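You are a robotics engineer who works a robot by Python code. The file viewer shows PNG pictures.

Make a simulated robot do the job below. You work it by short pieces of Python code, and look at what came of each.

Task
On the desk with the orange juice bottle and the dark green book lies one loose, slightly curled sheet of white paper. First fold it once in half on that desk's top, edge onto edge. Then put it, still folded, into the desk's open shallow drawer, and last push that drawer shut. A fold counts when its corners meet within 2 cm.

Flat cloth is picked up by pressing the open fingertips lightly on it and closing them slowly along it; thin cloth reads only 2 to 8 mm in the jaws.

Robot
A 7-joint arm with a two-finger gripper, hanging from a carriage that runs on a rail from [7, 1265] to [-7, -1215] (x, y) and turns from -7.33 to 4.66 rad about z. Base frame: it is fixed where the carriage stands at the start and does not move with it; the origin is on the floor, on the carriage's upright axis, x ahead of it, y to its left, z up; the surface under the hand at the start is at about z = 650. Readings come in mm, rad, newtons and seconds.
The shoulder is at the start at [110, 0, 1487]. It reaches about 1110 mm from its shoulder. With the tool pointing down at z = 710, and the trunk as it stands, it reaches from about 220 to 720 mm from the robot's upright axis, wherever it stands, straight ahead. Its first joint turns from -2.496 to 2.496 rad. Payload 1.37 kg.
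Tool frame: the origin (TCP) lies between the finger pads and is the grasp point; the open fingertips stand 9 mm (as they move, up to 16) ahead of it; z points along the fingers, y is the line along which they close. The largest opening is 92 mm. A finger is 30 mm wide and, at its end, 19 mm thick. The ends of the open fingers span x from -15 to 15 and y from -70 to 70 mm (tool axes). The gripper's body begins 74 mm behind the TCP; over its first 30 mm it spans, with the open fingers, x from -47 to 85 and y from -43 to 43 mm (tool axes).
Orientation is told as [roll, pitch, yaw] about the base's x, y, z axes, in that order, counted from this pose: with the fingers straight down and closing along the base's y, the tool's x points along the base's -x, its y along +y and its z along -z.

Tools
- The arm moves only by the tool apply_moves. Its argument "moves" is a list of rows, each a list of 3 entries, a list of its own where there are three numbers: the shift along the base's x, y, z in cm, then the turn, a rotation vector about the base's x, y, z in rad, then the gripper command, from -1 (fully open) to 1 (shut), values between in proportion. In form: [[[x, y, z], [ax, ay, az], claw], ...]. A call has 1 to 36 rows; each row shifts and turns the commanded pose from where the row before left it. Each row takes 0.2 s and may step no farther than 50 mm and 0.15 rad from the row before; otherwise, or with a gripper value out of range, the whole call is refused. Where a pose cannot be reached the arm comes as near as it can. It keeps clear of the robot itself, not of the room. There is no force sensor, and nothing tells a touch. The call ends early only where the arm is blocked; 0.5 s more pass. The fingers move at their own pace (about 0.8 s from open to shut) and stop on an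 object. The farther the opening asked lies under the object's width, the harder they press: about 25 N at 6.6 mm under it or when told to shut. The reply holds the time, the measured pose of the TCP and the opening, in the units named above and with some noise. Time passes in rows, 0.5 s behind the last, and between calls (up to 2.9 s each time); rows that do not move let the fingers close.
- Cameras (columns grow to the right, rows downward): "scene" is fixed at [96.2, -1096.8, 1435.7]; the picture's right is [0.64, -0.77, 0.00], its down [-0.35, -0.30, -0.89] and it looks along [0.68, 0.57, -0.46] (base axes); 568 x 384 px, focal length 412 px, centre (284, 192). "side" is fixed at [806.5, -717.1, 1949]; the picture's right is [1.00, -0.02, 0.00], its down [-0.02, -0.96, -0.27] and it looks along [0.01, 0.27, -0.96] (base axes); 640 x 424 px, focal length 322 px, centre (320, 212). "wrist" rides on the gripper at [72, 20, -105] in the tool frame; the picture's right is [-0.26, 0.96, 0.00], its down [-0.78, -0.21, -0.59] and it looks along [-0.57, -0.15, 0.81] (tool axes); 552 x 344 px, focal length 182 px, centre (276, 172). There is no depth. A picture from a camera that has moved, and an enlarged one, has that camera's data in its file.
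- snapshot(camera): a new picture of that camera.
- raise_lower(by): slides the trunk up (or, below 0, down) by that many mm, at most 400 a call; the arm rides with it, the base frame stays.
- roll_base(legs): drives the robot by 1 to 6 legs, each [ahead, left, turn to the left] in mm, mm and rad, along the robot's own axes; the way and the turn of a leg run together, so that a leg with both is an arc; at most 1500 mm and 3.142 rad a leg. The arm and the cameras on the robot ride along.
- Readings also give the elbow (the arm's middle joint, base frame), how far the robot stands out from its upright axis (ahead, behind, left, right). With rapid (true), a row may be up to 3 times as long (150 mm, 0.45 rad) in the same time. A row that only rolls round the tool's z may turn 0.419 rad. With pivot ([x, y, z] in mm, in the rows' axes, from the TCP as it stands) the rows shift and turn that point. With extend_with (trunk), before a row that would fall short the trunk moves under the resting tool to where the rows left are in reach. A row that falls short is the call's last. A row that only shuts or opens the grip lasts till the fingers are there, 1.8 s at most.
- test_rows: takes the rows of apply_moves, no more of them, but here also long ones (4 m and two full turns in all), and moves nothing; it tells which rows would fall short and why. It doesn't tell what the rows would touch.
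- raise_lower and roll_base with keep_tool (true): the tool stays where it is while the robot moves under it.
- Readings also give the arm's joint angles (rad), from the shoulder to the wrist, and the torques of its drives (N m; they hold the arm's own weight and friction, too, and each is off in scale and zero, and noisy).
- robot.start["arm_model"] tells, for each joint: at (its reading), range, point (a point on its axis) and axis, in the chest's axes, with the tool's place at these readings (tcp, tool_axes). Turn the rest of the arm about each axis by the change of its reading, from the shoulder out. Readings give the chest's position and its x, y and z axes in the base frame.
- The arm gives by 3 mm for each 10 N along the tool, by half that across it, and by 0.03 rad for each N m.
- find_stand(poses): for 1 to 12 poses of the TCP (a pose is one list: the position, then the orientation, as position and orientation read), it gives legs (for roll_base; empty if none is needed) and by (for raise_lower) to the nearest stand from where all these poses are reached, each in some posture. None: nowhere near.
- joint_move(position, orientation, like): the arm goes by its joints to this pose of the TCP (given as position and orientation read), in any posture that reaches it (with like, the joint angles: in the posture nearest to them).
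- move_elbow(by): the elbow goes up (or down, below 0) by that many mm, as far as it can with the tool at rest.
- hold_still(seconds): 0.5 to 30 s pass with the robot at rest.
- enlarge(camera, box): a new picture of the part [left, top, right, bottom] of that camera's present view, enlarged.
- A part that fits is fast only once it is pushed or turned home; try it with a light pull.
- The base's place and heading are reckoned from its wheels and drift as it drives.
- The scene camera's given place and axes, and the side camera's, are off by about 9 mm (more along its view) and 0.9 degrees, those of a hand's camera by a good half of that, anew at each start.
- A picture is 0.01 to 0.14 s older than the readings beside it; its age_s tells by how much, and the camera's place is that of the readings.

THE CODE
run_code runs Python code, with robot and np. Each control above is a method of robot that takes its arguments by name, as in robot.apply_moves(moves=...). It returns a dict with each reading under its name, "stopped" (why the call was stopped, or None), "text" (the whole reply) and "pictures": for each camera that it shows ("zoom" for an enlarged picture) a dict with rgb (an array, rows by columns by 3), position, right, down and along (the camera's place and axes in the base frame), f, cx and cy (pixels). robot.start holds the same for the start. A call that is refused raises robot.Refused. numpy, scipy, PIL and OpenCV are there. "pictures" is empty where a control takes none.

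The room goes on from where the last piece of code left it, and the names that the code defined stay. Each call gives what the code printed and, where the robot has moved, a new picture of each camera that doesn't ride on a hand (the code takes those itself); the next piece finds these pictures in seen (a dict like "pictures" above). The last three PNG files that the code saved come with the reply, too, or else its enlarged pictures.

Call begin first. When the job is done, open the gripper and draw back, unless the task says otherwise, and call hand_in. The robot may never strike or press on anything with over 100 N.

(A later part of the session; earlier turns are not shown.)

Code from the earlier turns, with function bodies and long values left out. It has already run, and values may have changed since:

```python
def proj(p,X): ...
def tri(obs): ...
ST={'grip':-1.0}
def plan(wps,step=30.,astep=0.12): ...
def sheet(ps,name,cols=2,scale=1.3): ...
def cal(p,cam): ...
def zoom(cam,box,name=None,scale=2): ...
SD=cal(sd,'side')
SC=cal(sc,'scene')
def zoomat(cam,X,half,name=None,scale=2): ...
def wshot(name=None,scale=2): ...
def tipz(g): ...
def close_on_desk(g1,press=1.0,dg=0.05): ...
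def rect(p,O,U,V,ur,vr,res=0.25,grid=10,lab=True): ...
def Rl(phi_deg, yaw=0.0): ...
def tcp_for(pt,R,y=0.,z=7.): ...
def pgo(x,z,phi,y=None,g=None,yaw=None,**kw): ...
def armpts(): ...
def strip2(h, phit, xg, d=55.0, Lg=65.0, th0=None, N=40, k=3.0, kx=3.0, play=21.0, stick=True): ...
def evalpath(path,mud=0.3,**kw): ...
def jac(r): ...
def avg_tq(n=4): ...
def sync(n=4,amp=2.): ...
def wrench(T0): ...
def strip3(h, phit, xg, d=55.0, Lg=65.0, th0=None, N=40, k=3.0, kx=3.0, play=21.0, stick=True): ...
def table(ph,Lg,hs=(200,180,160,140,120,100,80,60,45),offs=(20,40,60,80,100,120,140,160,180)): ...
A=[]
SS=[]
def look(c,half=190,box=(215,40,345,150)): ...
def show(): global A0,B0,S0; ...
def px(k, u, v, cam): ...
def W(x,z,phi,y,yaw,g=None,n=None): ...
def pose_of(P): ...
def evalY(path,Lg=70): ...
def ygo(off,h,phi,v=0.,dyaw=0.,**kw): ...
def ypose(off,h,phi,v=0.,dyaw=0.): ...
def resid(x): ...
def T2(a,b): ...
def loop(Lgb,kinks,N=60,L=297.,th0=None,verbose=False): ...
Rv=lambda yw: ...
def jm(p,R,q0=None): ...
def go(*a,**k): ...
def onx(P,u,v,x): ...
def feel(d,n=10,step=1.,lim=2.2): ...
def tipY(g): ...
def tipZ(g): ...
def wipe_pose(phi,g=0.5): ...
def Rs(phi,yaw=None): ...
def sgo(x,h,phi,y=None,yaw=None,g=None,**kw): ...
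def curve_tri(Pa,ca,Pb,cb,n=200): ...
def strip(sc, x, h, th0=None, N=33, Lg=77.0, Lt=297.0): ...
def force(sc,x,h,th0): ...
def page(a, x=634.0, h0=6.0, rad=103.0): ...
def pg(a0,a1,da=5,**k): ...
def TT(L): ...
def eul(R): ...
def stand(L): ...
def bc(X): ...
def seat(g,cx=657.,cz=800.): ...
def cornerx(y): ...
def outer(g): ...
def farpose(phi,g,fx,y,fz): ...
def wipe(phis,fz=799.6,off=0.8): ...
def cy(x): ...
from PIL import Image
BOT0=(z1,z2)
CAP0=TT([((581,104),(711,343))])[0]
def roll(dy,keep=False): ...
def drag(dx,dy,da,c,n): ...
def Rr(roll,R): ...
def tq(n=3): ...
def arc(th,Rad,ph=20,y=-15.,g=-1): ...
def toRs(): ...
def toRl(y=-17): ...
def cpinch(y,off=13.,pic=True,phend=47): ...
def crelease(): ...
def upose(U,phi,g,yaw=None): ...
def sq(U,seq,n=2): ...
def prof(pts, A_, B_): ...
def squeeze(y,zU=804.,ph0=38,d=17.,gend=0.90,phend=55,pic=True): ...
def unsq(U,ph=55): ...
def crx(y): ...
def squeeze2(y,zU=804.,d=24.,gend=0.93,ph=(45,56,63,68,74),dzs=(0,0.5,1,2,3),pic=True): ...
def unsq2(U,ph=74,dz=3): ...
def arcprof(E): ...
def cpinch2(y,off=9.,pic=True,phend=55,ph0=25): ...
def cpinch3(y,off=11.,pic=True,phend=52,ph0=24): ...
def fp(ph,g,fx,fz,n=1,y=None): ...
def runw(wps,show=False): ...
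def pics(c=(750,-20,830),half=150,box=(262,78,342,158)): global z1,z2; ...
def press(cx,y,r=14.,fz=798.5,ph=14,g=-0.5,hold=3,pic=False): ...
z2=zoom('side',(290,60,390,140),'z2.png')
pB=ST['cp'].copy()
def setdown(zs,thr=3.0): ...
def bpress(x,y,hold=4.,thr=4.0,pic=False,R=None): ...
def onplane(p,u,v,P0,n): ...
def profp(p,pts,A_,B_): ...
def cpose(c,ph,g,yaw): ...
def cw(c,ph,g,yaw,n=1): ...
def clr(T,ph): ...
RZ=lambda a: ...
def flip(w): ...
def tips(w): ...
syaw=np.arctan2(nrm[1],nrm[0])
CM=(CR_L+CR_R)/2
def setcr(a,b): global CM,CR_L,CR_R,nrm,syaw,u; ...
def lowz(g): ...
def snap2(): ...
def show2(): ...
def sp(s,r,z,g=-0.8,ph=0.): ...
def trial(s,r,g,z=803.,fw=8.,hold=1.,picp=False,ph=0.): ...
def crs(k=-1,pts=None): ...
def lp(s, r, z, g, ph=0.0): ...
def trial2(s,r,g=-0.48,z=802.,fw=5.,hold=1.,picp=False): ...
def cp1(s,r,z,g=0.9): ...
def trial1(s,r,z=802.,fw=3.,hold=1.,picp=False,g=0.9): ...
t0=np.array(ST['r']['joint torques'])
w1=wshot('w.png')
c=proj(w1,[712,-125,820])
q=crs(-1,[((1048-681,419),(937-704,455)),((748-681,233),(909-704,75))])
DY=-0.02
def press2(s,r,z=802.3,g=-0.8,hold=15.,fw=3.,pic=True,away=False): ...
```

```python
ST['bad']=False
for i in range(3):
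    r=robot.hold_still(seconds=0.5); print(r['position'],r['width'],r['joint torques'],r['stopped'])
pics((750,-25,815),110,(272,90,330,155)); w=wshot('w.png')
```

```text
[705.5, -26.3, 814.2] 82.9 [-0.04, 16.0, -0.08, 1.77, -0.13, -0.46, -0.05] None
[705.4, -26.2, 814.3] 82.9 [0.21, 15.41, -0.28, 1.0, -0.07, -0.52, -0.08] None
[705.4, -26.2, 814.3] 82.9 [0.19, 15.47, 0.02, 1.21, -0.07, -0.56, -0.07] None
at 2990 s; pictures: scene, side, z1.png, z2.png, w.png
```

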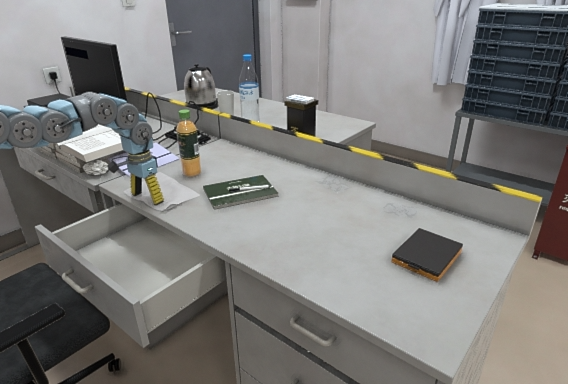

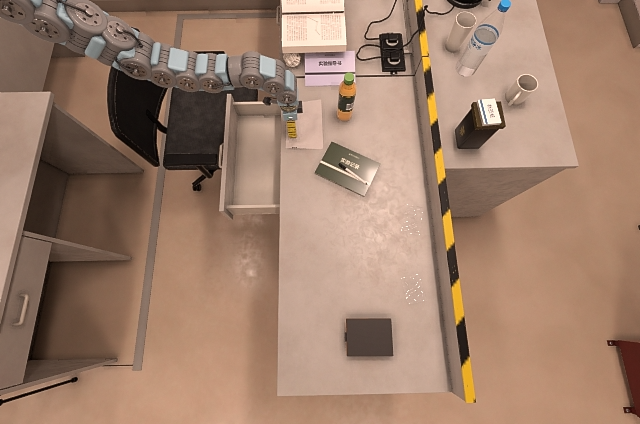

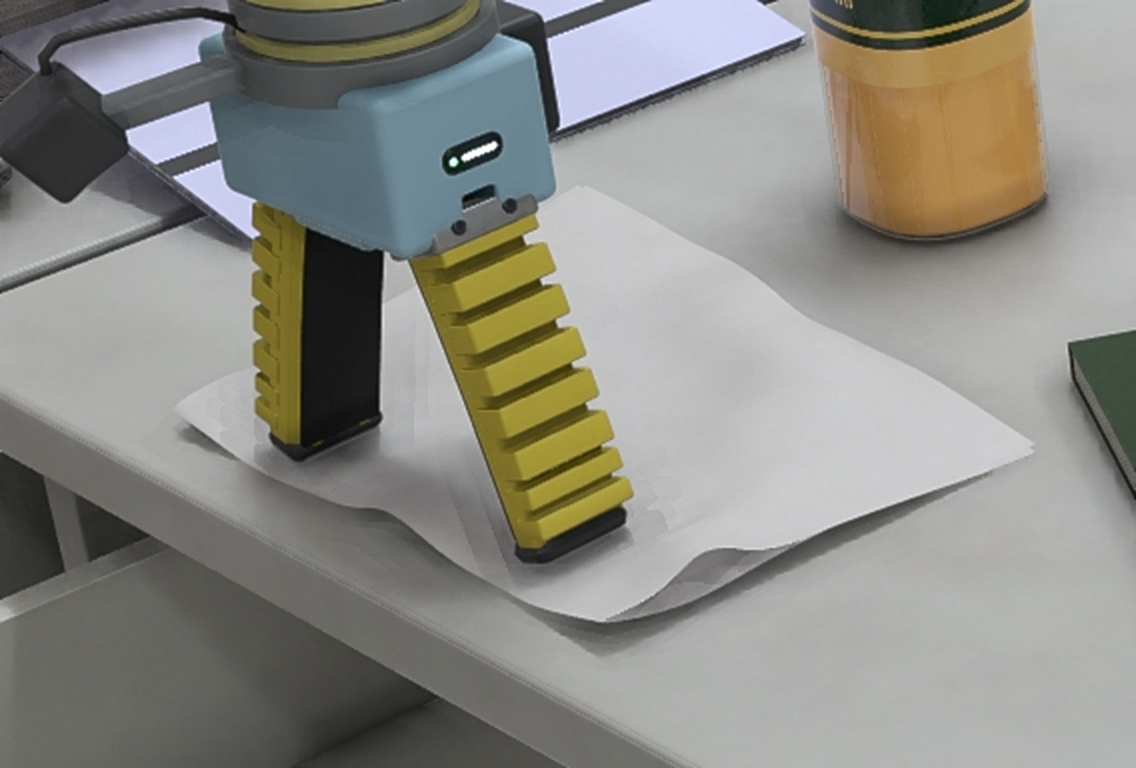

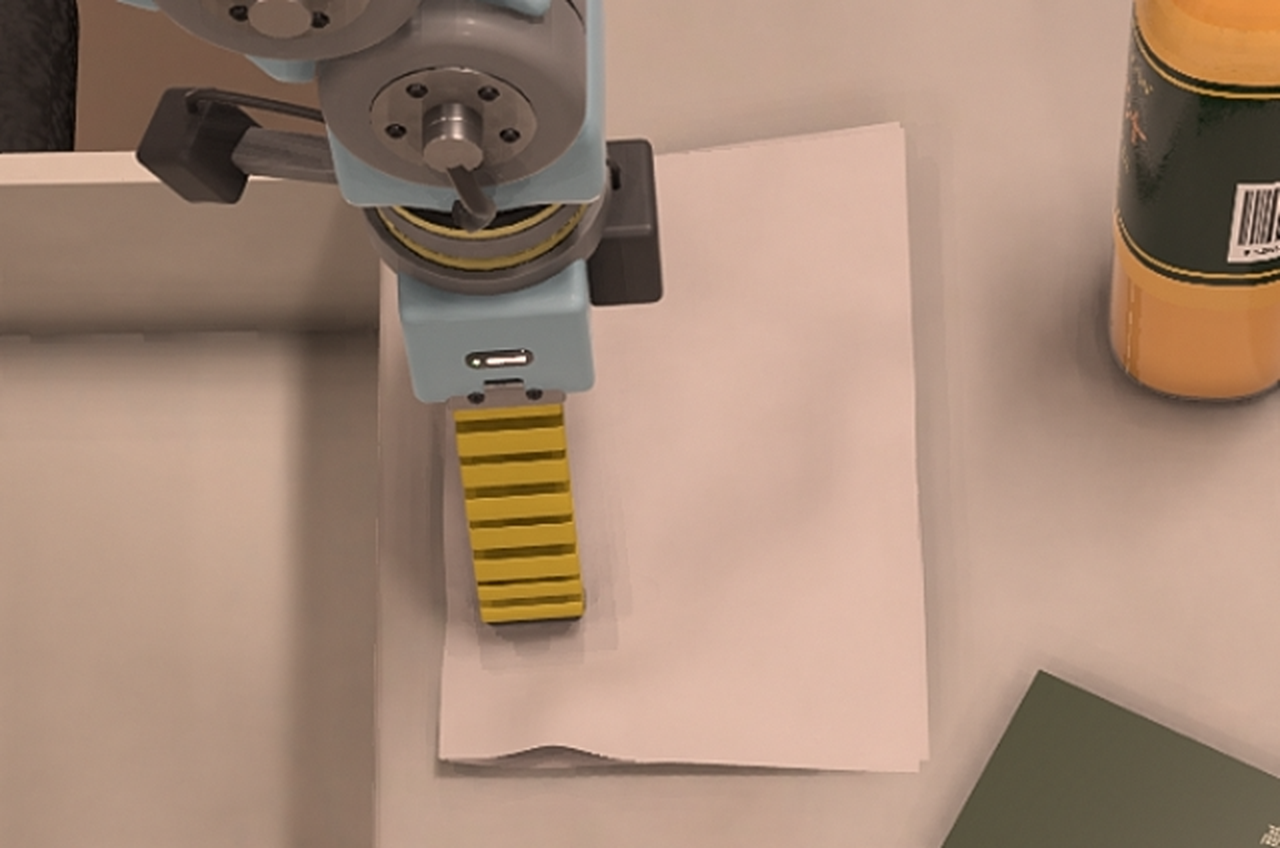

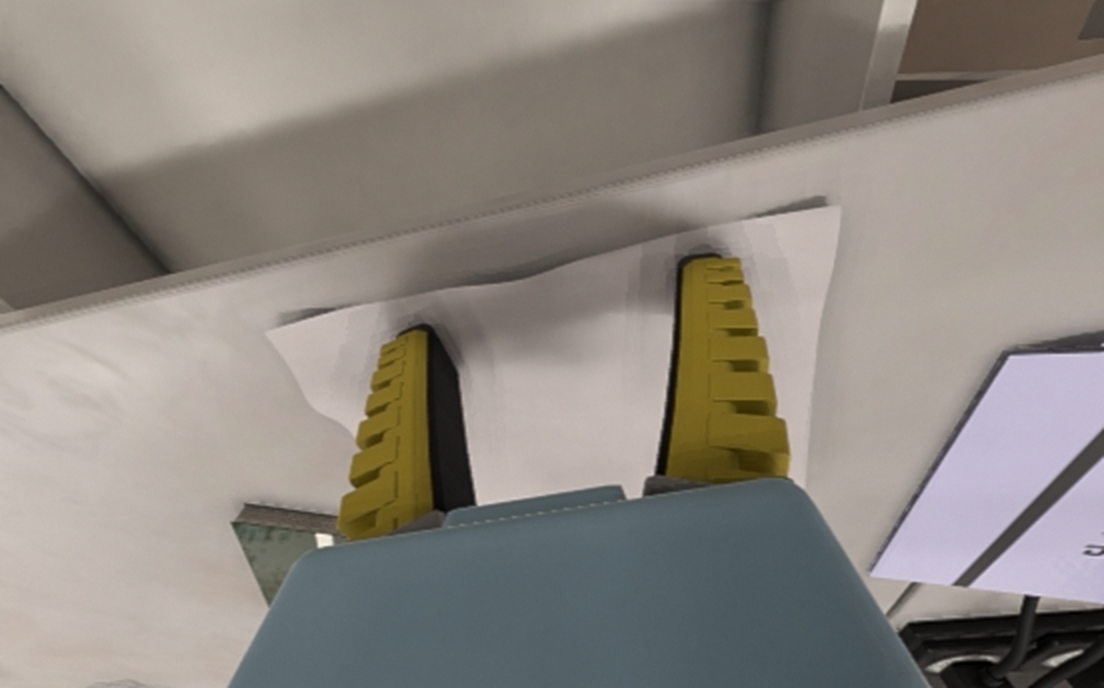

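```python
print(repr(ST['grip']))
_plan0=plan
def plan(wps,step=30.,astep=0.12):
    rows=_plan0(wps,step,astep)
    return [[d,a,round(float(g),4)] for d,a,g in rows]
ST['grip']=round(ST['grip'],4)
g=-0.8
runw([(*sp(0,22,810,g),4),(*sp(0,21,845,g),8),(*sp(0,19,875,g),2),(np.array([610,-20,950]),Rs(10,syaw),g)])
robot.hold_still(seconds=1); A.clear(); SS.clear(); snap2(); show2()
```

```text
-0.8
at 2996 s; pictures: scene, side, a.png, c.png
```

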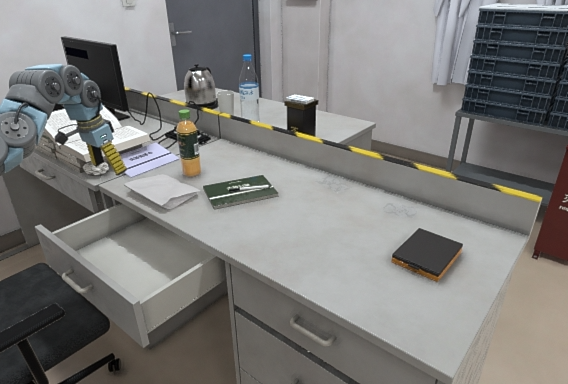

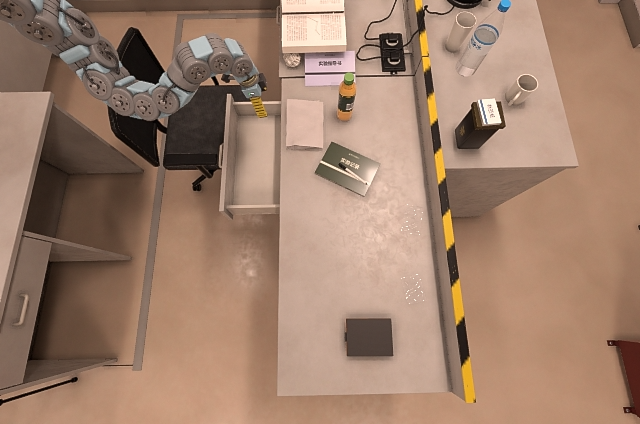

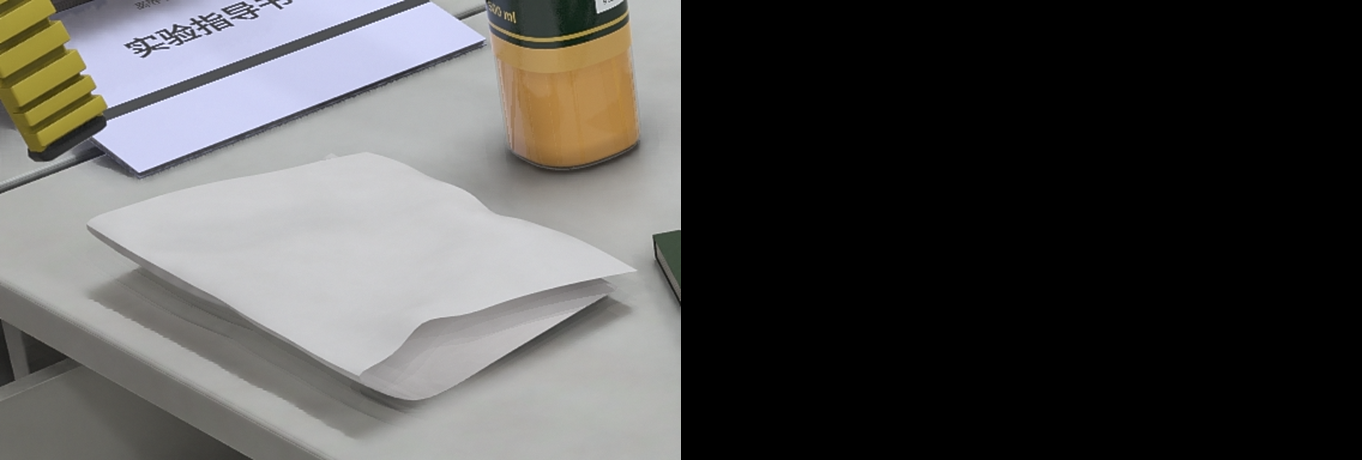

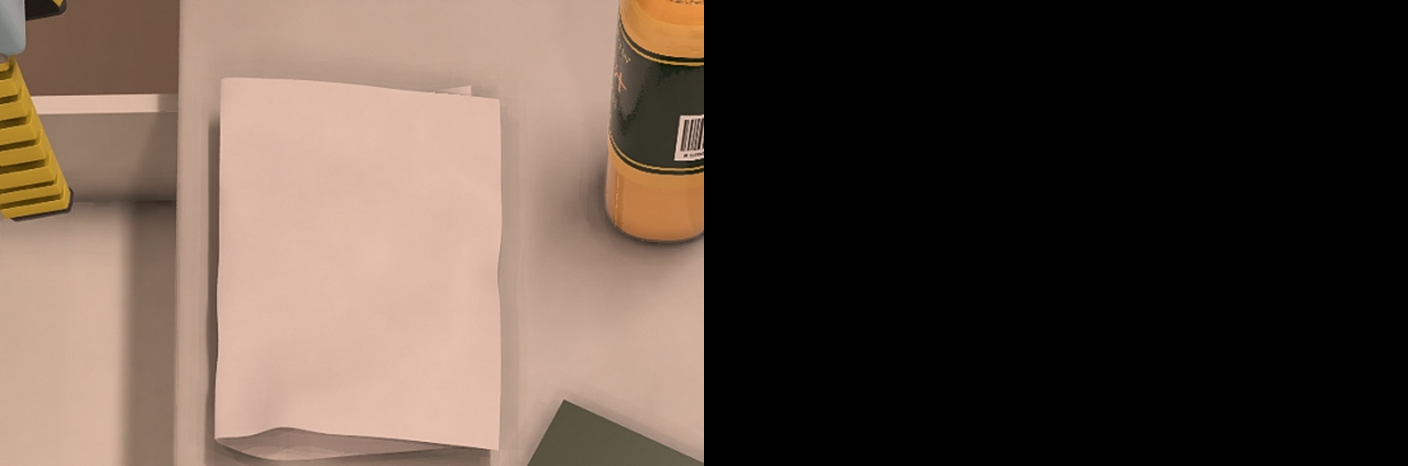

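```python
pics((770,-30,815),110,(275,92,330,156))
```

```text
at 2996 s; pictures: z1.png, z2.png
```

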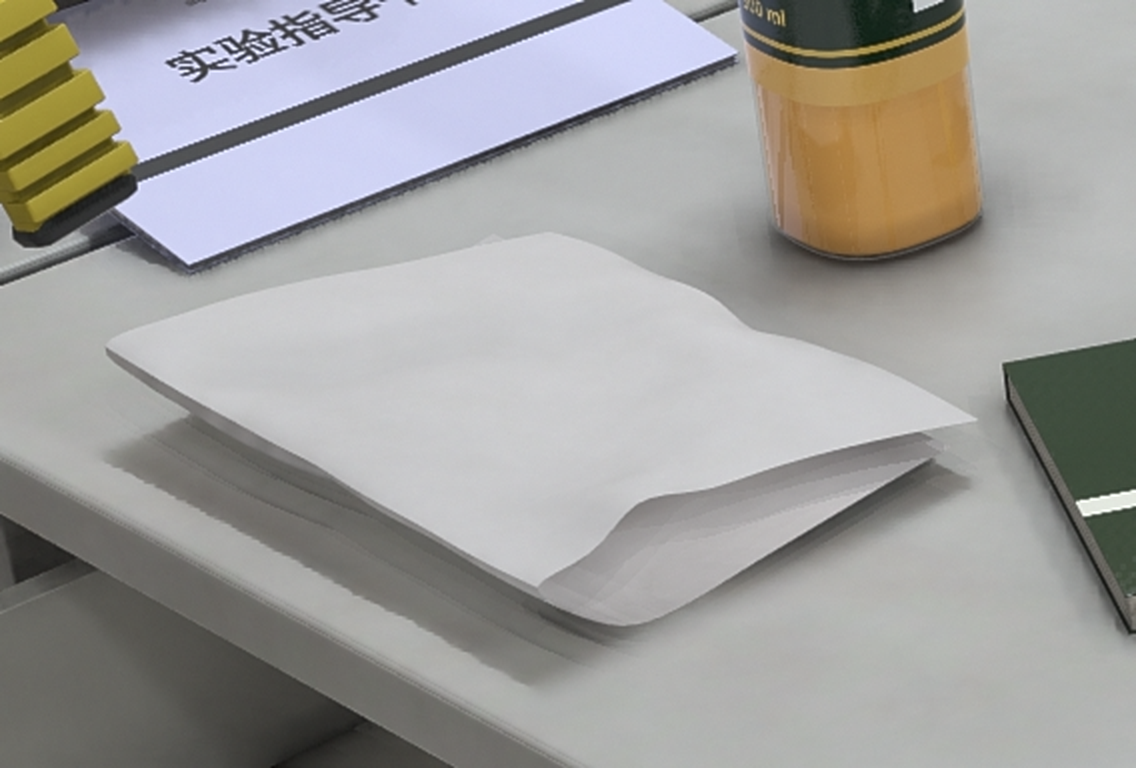

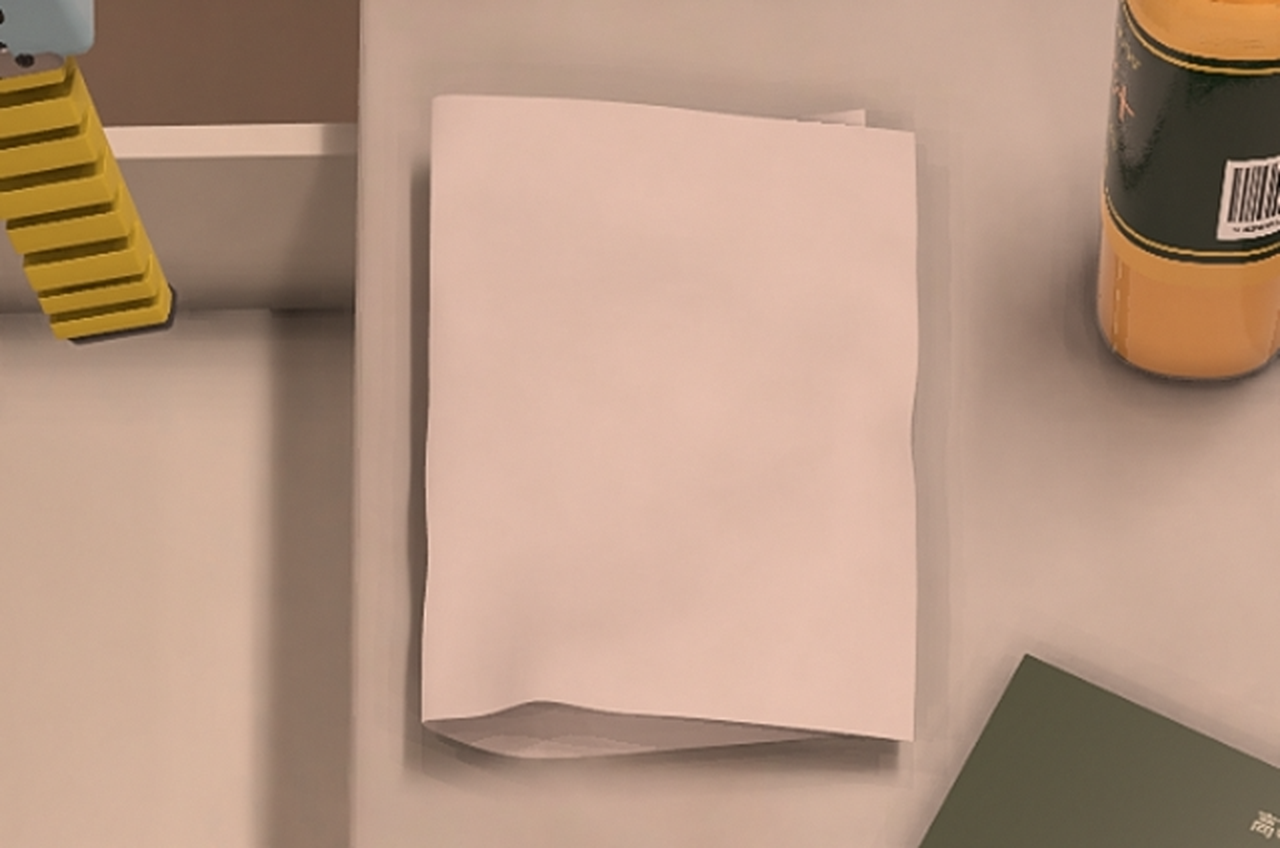

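```python
P=TT([((978,420),(913,741)),((550,233),(916,132)),((494,237),(865,110)),((540,587),(423,721)),((105,349),(434,97)),((630,626),(525,759)),((637,503),(540,702))])
print(np.linalg.norm(P[1]-P[2]),P[1]-P[2])
zc=zoomat('scene',[820,-135,812],40,'z1.png')
```

```text
[[ 827.3 -141.4  815.8    0. ]
 [ 834.    66.9  810.7    0. ]
 [ 818.5   73.3  813.3    0. ]
 [ 684.8 -135.5  823.9    0.6]
 [ 687.7   71.4  827.7    0. ]
 [ 711.5 -134.7  799.1    2.4]
 [ 719.  -134.6  833.5    1.2]]
16.969678841981644 [15.5 -6.4 -2.6]
at 2996 s; pictures: z1.png
```

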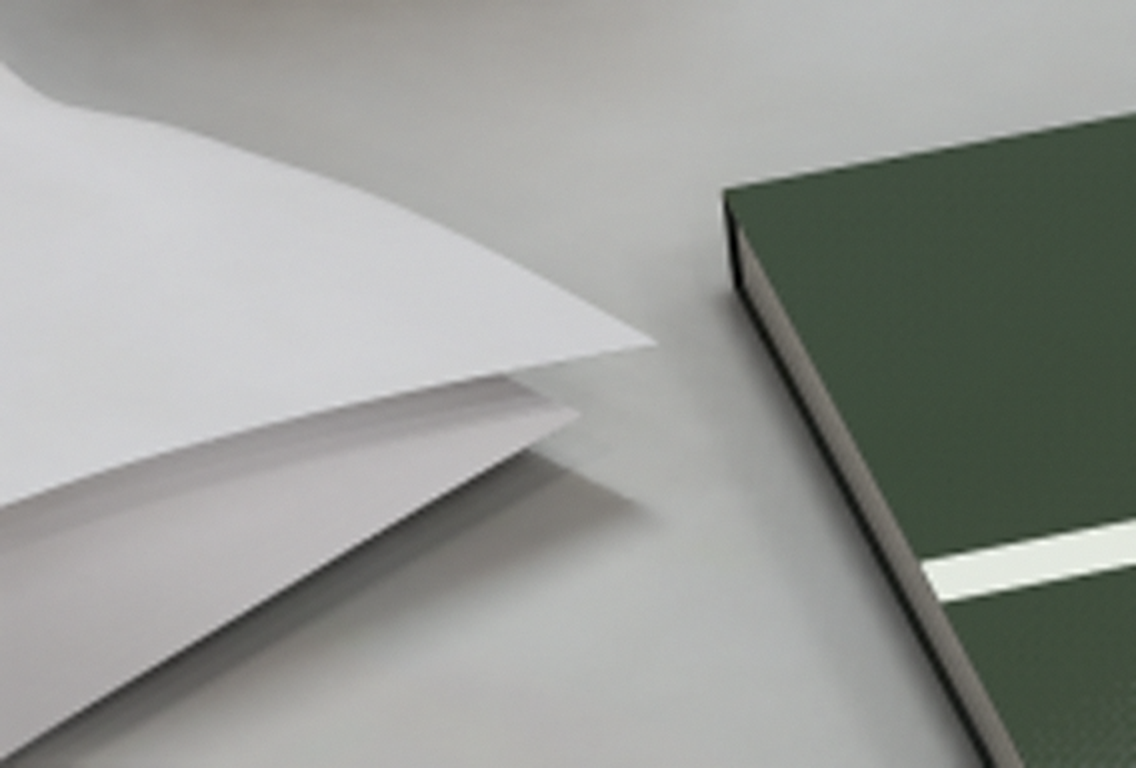

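```python
best=min([(tri([(zc,581/2,414/2),(z2,x/2,(752+(738-752)*(x-650)/(830-650))/2)])[1].sum(),x) for x in range(840,930)])
x=best[1]; b=tri([(zc,581/2,414/2),(z2,x/2,(752+(738-752)*(x-650)/(830-650))/2)])[0]; print(best,b,P[0]-b,np.linalg.norm(P[0]-b))
```

```text
(np.float64(0.0), 893) [ 821.6 -134.5  807.6] [ 5.7 -6.9  8.2] 12.138368918433736
at 2996 s; pictures: none, as the robot has not moved
```

```python
print(CAP0,BOT0,pB,ST['r']['chest position'])
import os
print([f for f in os.listdir('.') if 'bot' in f])
a=np.array(Image.open('bot_home_scene.jpg')); b=np.array(Image.open('bot_home_side.jpg')); print(a.shape,b.shape)
Image.fromarray(a).save('h1.png'); Image.fromarray(b).save('h2.png')
z1=zoomat('scene',[921,15,915],140); z2=zoom('side',(315,65,380,130))
sheet([z1,z2],'a.png',2,1.2)
```

```text
[ 937.7 -595.5 1026.3] ({'position': array([   98.222, -1088.746,  1424.594]), 'right': array([ 0.633, -0.774, -0.011]), 'down': array([-0.369, -0.288, -0.884]), 'along': array([ 0.681,  0.563, -0.468]), 'f': 1391.6, 'cx': 83.7, 'cy': 185.8, 'age_s': 0.058, 'rgb': array([[[127, 128, 123],
        [128, 127, 124],
        [127, 126, 122],
        ...,
        [156, 155, 156],
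        [154, 153, 154],
        [156, 153, 155]],

       [[127, 128, 123],
        [127, 126, 122],
        [129, 128, 124],
        ...,
        [155, 154, 155],
        [156, 155, 155],
        [156, 155, 155]],

       [[128, 129, 124],
        [128, 128, 123],
        [128, 128, 123],
        ...,
        [156, 155, 155],
        [157, 155, 155],
        [156, 155, 155]],

       ...,

       [[178, 180, 178],
        [178, 179, 178],
        [179, 180, 179],
        ...,
        [ 66,  63,  64],
        [ 65,  63,  63],
        [ 63,  62,  62]],

       [[179, 181, 178],
        [178, 180, 178],
        [179, 180, 179],
        ...,
        [ 65,  63,  63],
        [ 65,  63,  63],
        [ 64,  62,  63]],

       [[177, 179, 178],
        [176, 178, 177],
        [179, 180, 179],
        ...,
        [ 64,  63,  63],
        [ 65,  63,  63],
        [ 65,  64,  63]]], shape=(384, 568, 3), dtype=uint8)}, {'position': array([ 804.129, -717.297, 1951.267]), 'right': array([ 1.   , -0.025, -0.003]), 'down': array([-0.025, -0.963, -0.27 ]), 'along': array([ 0.004,  0.27 , -0.963]), 'f': 2012.8, 'cx': 65.7, 'cy': -108.6, 'age_s': 0.069, 'rgb': array([[[203, 173, 154],
        [203, 173, 153],
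        [206, 174, 155],
        ...,
        [212, 178, 161],
        [210, 177, 160],
        [209, 177, 158]],

       [[203, 172, 154],
        [203, 173, 154],
        [204, 173, 154],
        ...,
        [210, 177, 160],
        [211, 178, 161],
        [212, 178, 162]],

       [[204, 173, 155],
        [205, 174, 155],
        [204, 173, 154],
        ...,
        [211, 178, 161],
        [210, 176, 160],
        [209, 175, 159]],

       ...,

       [[201, 169, 152],
        [201, 169, 152],
        [201, 170, 151],
        ...,
        [199, 170, 153],
        [199, 169, 152],
        [199, 168, 150]],

       [[202, 169, 153],
        [202, 170, 151],
        [199, 168, 149],
        ...,
        [199, 170, 153],
        [199, 170, 153],
        [199, 168, 151]],

       [[203, 170, 153],
        [203, 170, 151],
        [202, 171, 151],
        ...,
        [200, 170, 154],
        [200, 170, 153],
        [197, 167, 150]]], shape=(424, 640, 3), dtype=uint8)}) [925.   15.5 937. ] [-1.1, -16.5, 1456.1]
['bot_home_scene.jpg', 'bot_home_side.jpg']
(768, 1136, 3) (848, 1280, 3)
at 2996 s; pictures: h1.png, h2.png, a.png
```

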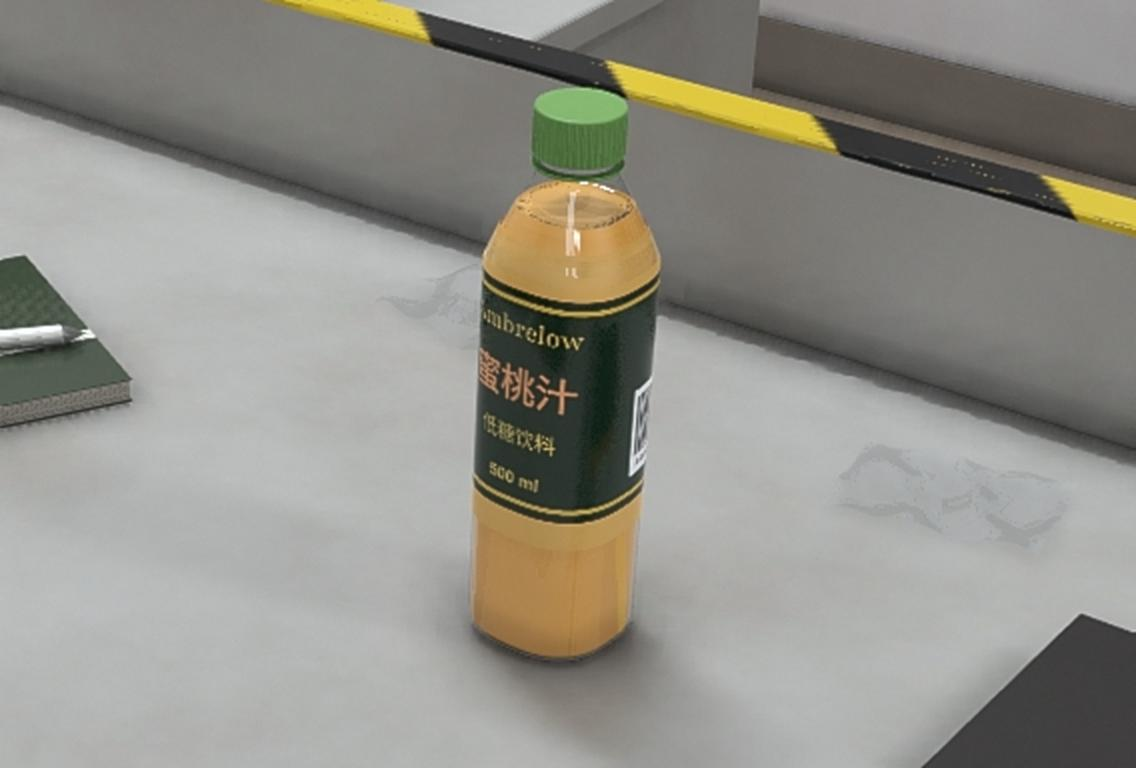

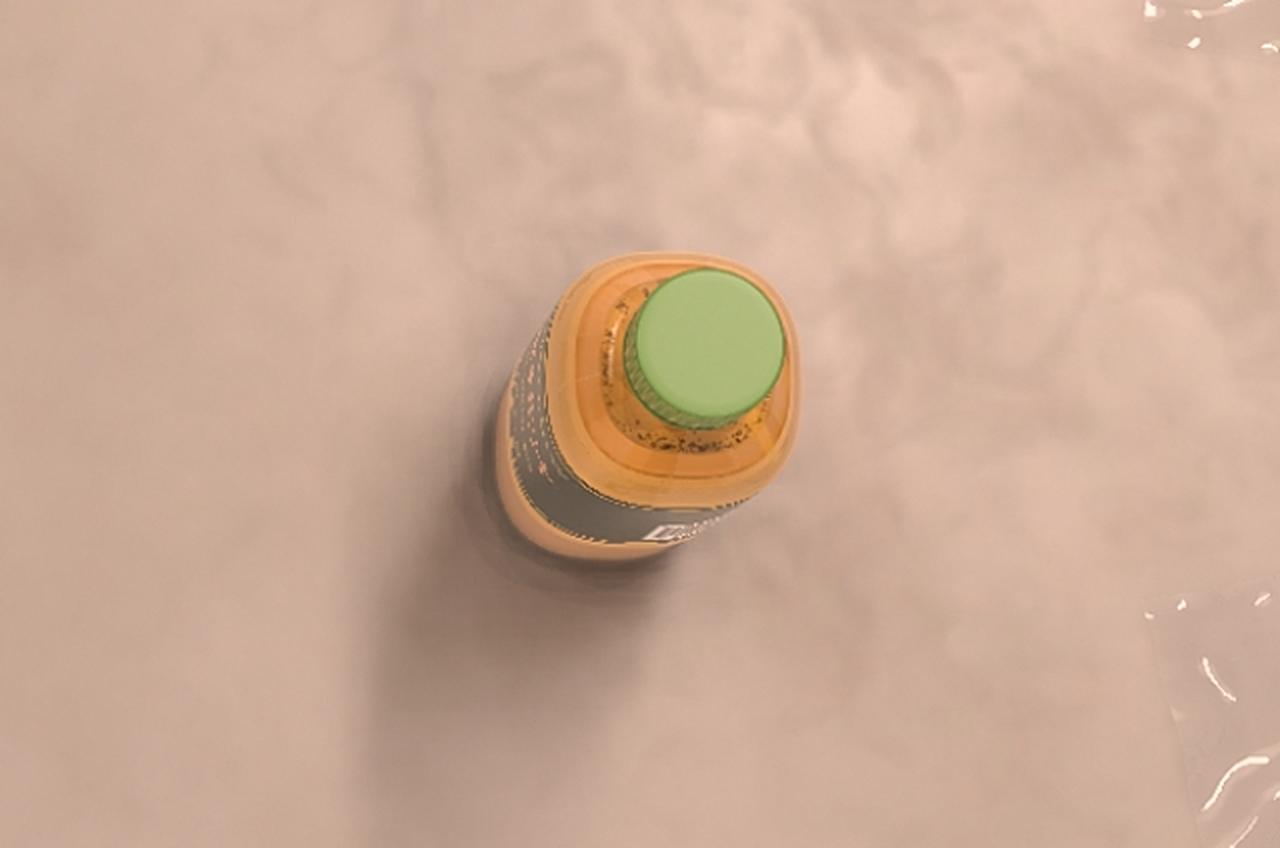

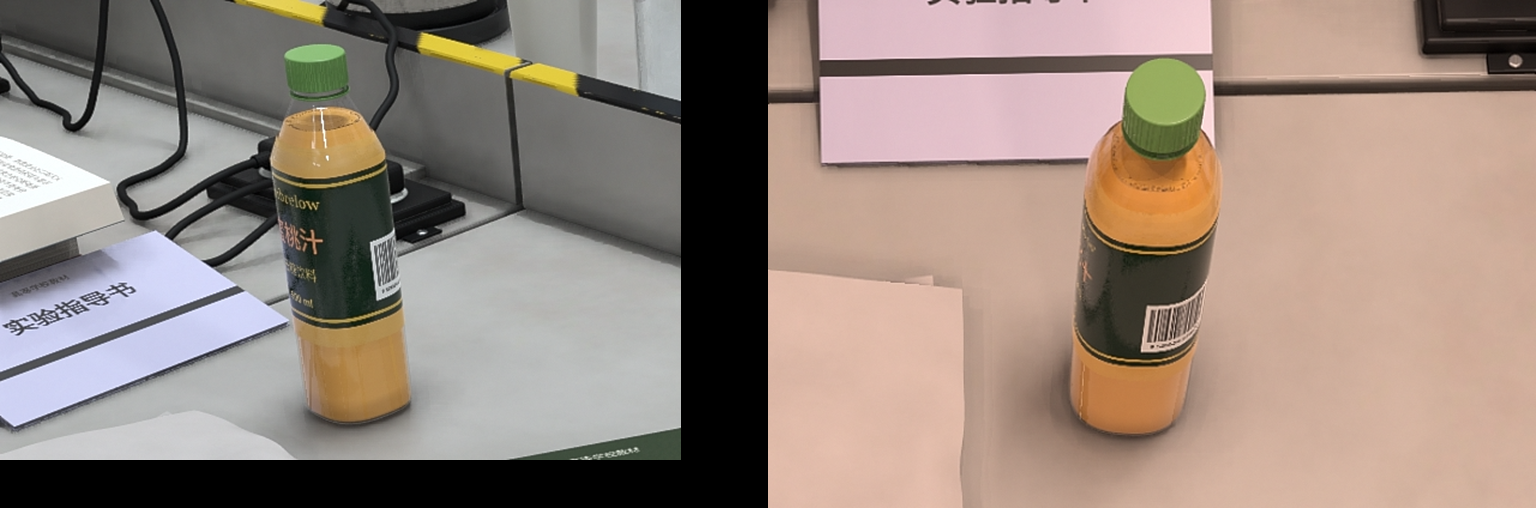

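```python
print(tri([(z1,315/1.2,54/1.2),(z2,(1165-768)/1.2,92/1.2)]))
DY=-0.02
toRs()
RB2=Rs(60,0.)
runw([([700,15,985],RB2,-1),([830,15.5,975],RB2,-1)])
go(pB,RB2,step=12)
z1=zoomat('scene',[900,15,915],140); z2=zoom('side',(305,65,375,130)); w=wshot()
sheet([z1,z2,w],'a.png',2,1.1)
```

```text
(array([ 918.5,   14.8, 1025.5]), array([0., 0.]))
like [-0.06 -0.12 -0.01  0.64 -0.06 -0.41  0.04] 0.0
t 2999.6 p [570.4, -16.3, 981.5] o [-0.001, -0.96, -0.018] w 91.2 q [-0.061, -0.117, 0.0, 0.637, -0.045, -0.414, 0.047] elb [161.3, -20.6, 1027.6] stopped None
sync [-0.575 -0.325 -1.025] [0.217 0.217 0.363] [-0.001  0.    -0.001]
t 3007.1 p [923.4, 13.6, 934.2] o [0.005, -1.047, -0.006] w 91.2 q [-0.082, 0.253, 0.0, 0.178, -0.124, -0.143, 0.143] elb [482.3, 5.0, 1096.4] stopped None
at 3007 s; pictures: scene, side, a.png
```

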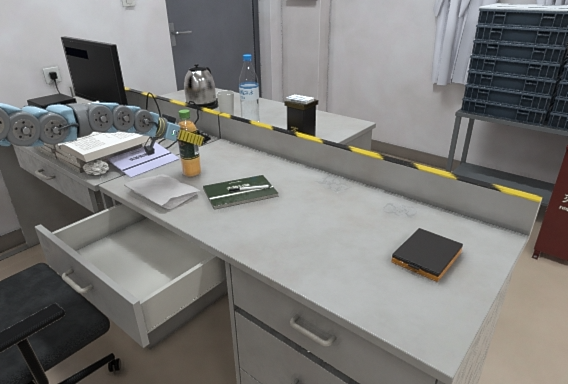

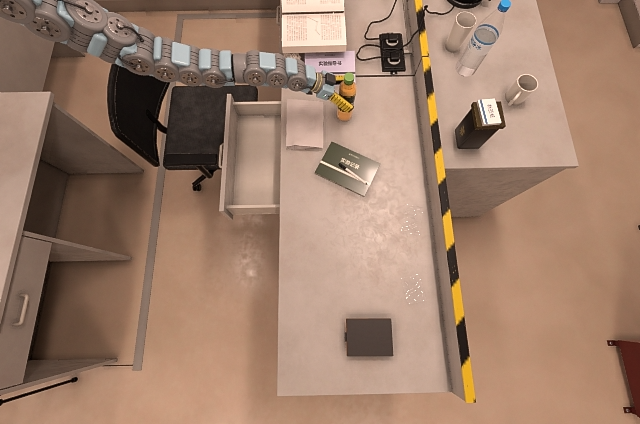

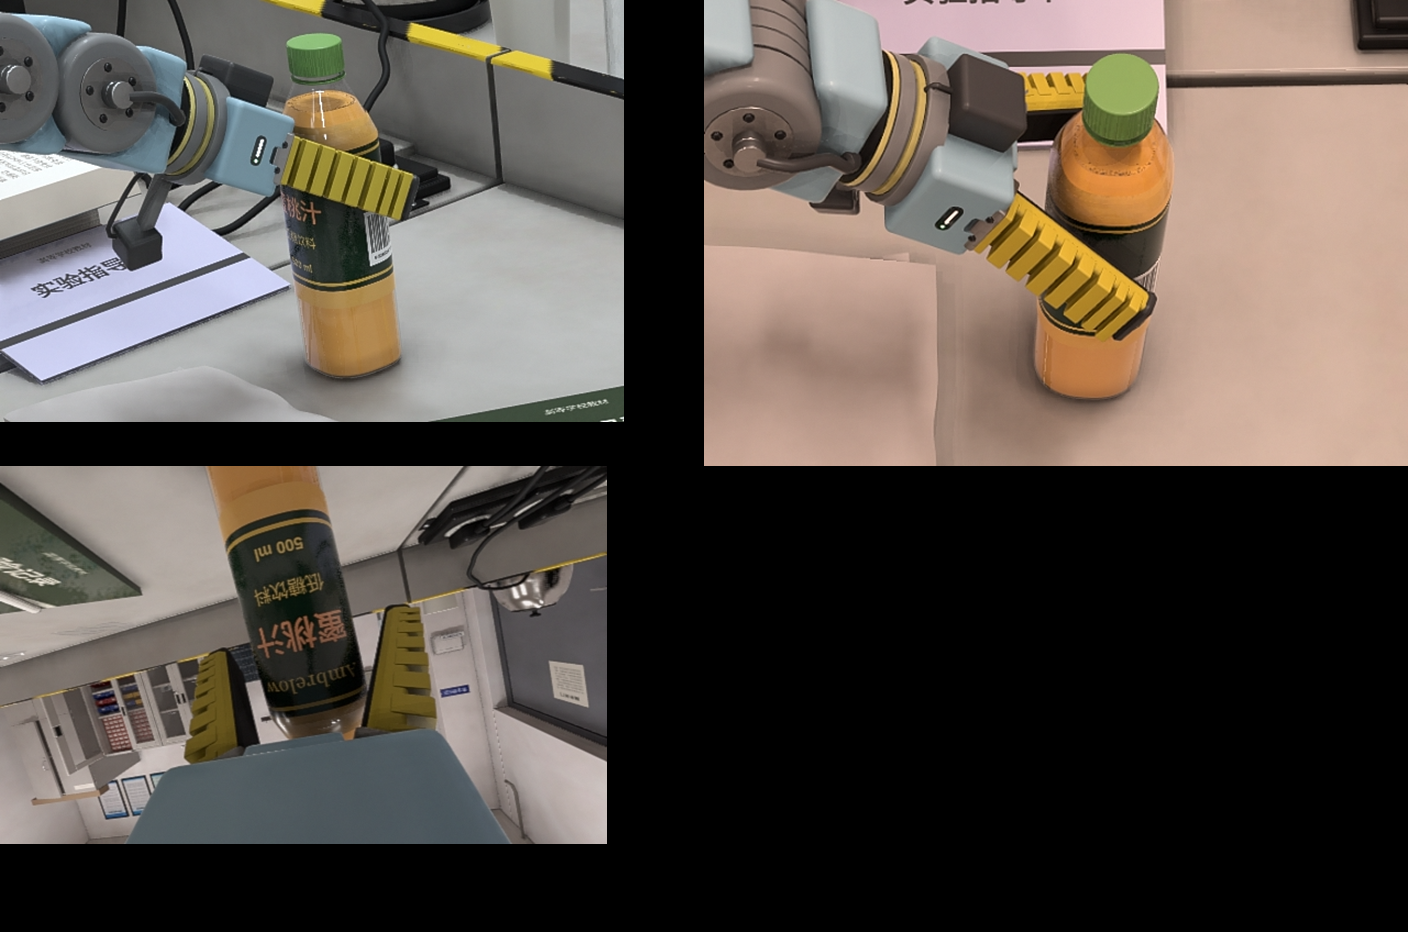

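```python
for g in (-0.5,-0.35,-0.2,-0.05):
    go(g=g,n=2,show=False); print(g,ST['r']['width'])
go(pB+[0,0,15],step=5,show=False); go(pB+[-20,0,100],step=15,show=False); go([820,0,pB[2]+100],step=20)
z1=zoomat('scene',[820,0,1000],150); z2=zoom('side',(285,55,365,125))
sheet([z1,z2],'a.png',2,1.1)
```

```text
-0.5 69.3
-0.35 62.2
-0.2 61.5
-0.05 61.5
t 3015.7 p [821.7, -1.5, 1037.7] o [0.006, -1.05, -0.003] w 61.5 q [-0.059, 0.127, -0.007, 0.435, -0.047, -0.356, 0.033] elb [394.4, -6.9, 1076.9] stopped None
at 3016 s; pictures: scene, side, a.png
```

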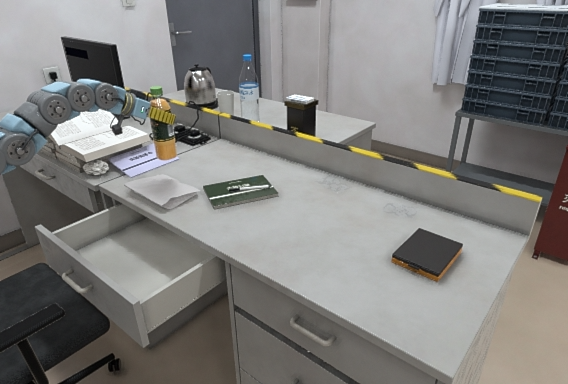

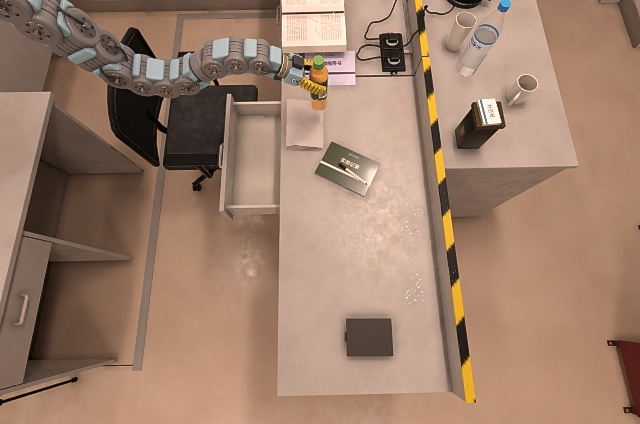

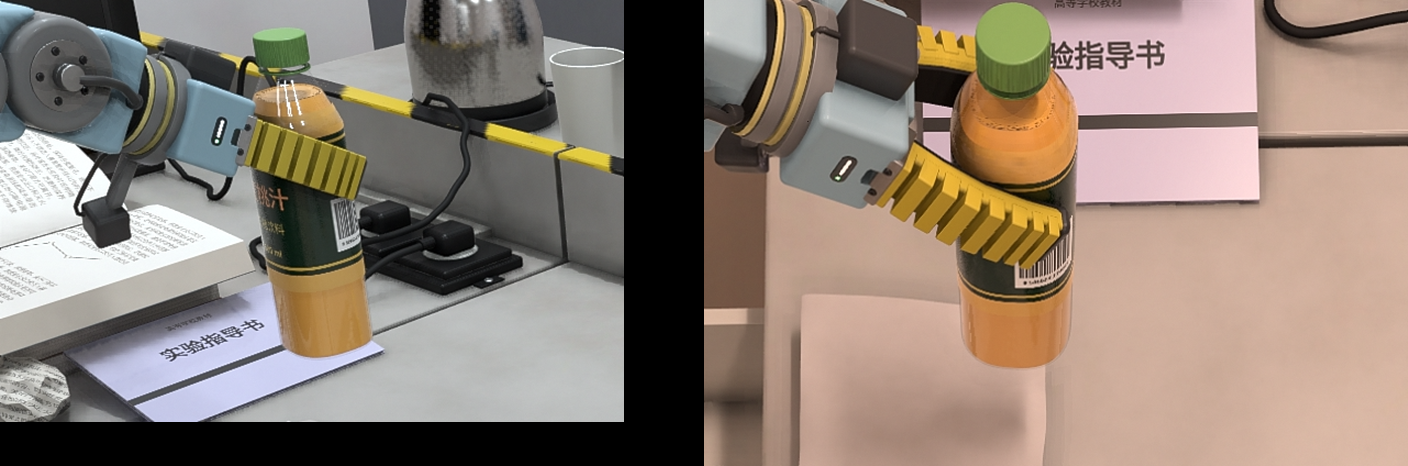

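```python
roll(-578); sync()
go([942,-596,pB[2]+100],RB2,step=20,show=False); go([942,-596,pB[2]+20],step=10)
def box_of(p,cam):
    Pp=SC if cam=='scene' else SD; k=p['f']/Pp['f']; H,Wd=p['rgb'].shape[:2]
    l=Pp['cx']-p['cx']/k; t=Pp['cy']-p['cy']/k
    return [l,t,l+Wd/k,t+H/k]
bs,bd=box_of(BOT0[0],'scene'),box_of(BOT0[1],'side'); print(bs,bd)
z1=zoom('scene',bs); z2=zoom('side',bd); sheet([z1,z2,BOT0[0],BOT0[1]],'a.png',2,1.1)
```

```text
t 3019.0 p [818.7, -568.9, 1036.4] o [0.006, -1.048, 0.005] w 61.5 q [-0.059, 0.127, -0.007, 0.435, -0.047, -0.356, 0.035] elb [392.2, -582.8, 1074.1] stopped None
[-1.6, -594.0, -0.019] [-4.2, -595.4, 1458.0] None
sync [-0.825 -1.05   0.55 ] [0.482 0.287 0.439] [0.    0.001 0.   ]
t 3025.0 p [942.5, -595.3, 958.2] o [0.003, -1.049, -0.002] w 61.5 q [-0.017, 0.281, 0.002, 0.157, 0.009, -0.14, -0.005] elb [500.4, -597.8, 1116.9] stopped None
[259.2135886749066, 136.9783127335441, 427.41767030755966, 250.69374820350674] [309.4993591017488, 229.35722376788553, 411.7887072734499, 297.1239169316375]
at 3025 s; pictures: scene, side, a.png
```

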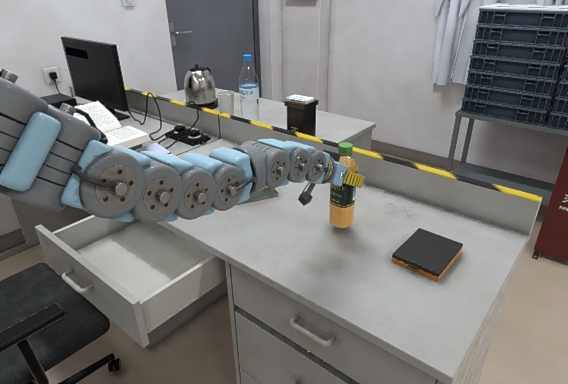

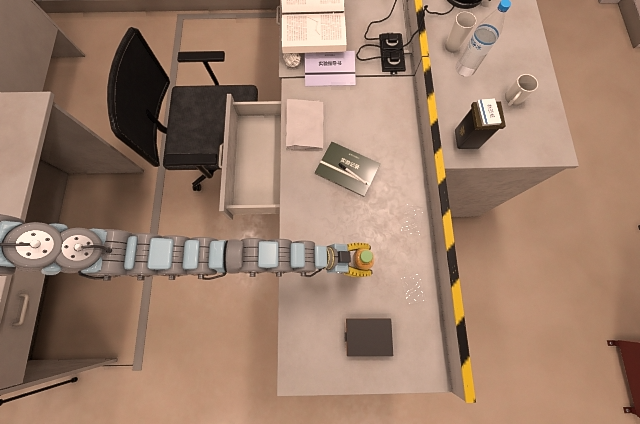

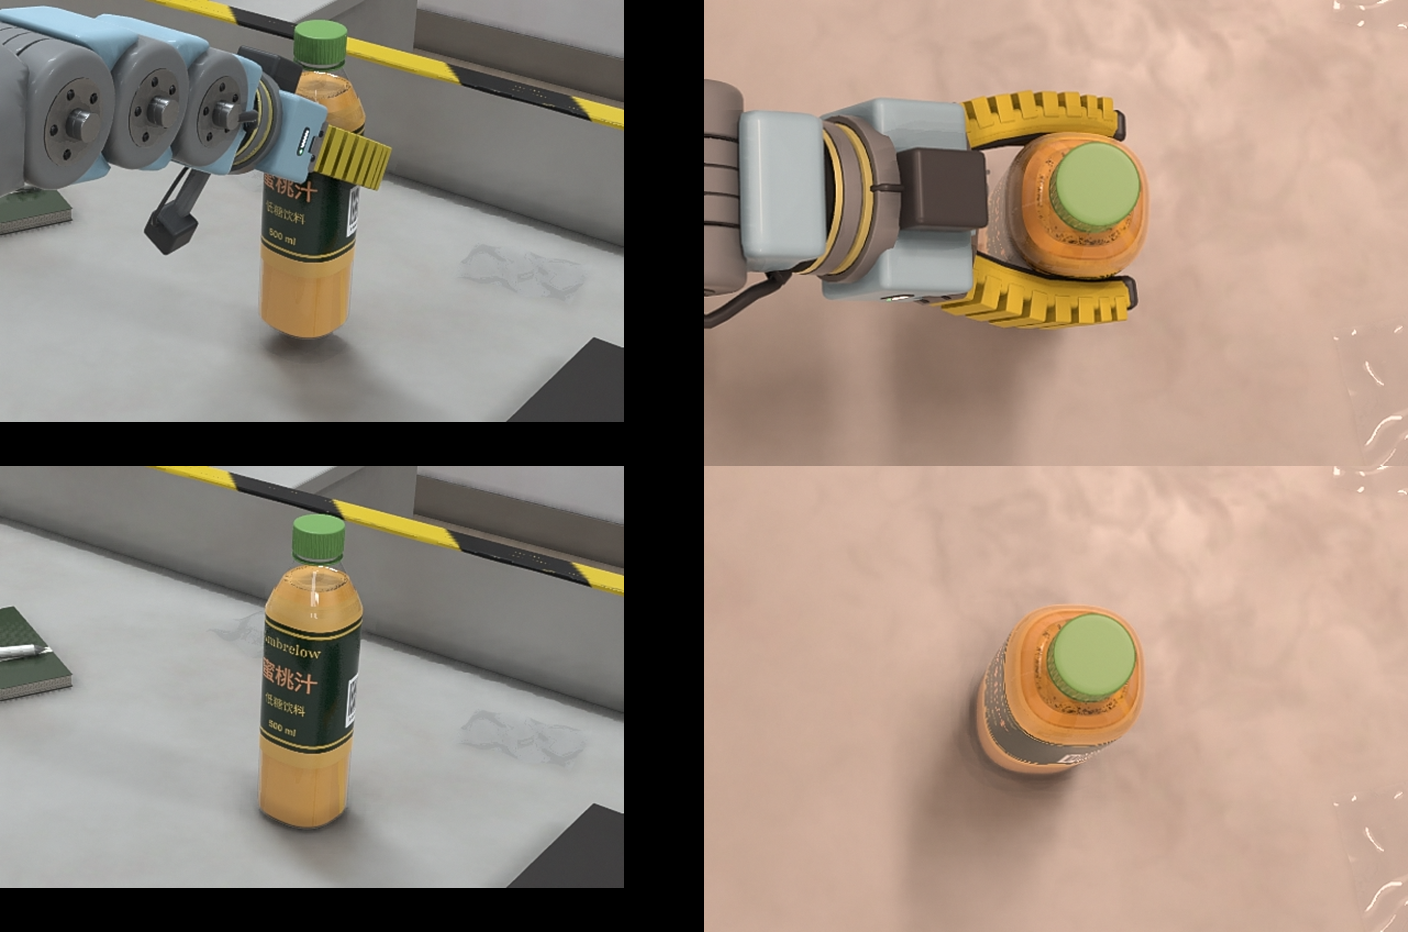

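```python
go([942,-596,942],step=5,show=False)
setdown(np.array([939,937,935.5,934.3,933.2,932.2,931.2,930.2,929.2]),2.2)
```

```text
939.0 [ 941.2 -597.1  938. ] [ 0.2  -0.02  0.09 -0.64  0.    0.04  0.03]
937.0 [ 940.3 -595.4  935.9] [ 0.56 -1.1   0.03 -1.99  0.06 -0.43 -0.02]
935.5 [ 942.8 -595.3  935.9] [ 0.47 -7.91 -0.62 -6.66  0.14 -2.08 -0.01]
934.3 [ 942.6 -595.3  935.8] [  0.42 -11.07  -0.54  -9.37   0.13  -3.22  -0.01]
at 3029 s; pictures: scene, side
```

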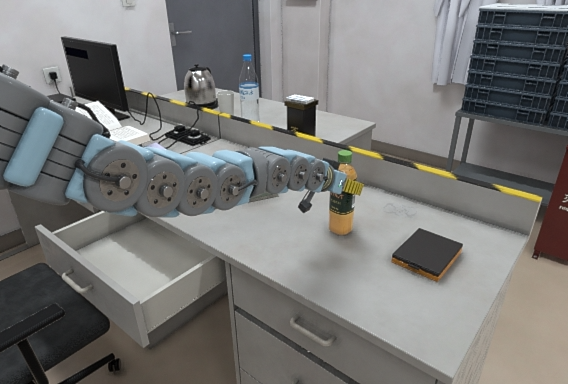

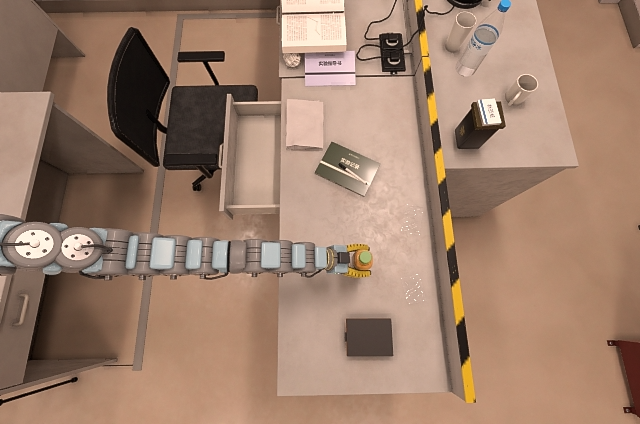

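```python
go([942,-596,935.2],n=1,show=False)
for g in (-0.3,-0.55,-1): go(g=g,n=2,show=False)
go(ST['cp']+[-110,0,25],step=12,show=False); go([700,-596,990],step=25)
z1=zoom('scene',bs); z2=zoom('side',bd); sheet([z1,z2,BOT0[0],BOT0[1]],'a.png',2,1.1)
```

```text
t 3036.5 p [699.3, -594.4, 988.9] o [0.002, -1.048, 0.0] w 91.6 q [-0.019, 0.002, 0.0, 0.529, -0.002, -0.356, 0.005] elb [269.5, -595.8, 1030.0] stopped None
at 3036 s; pictures: scene, side, a.png
```

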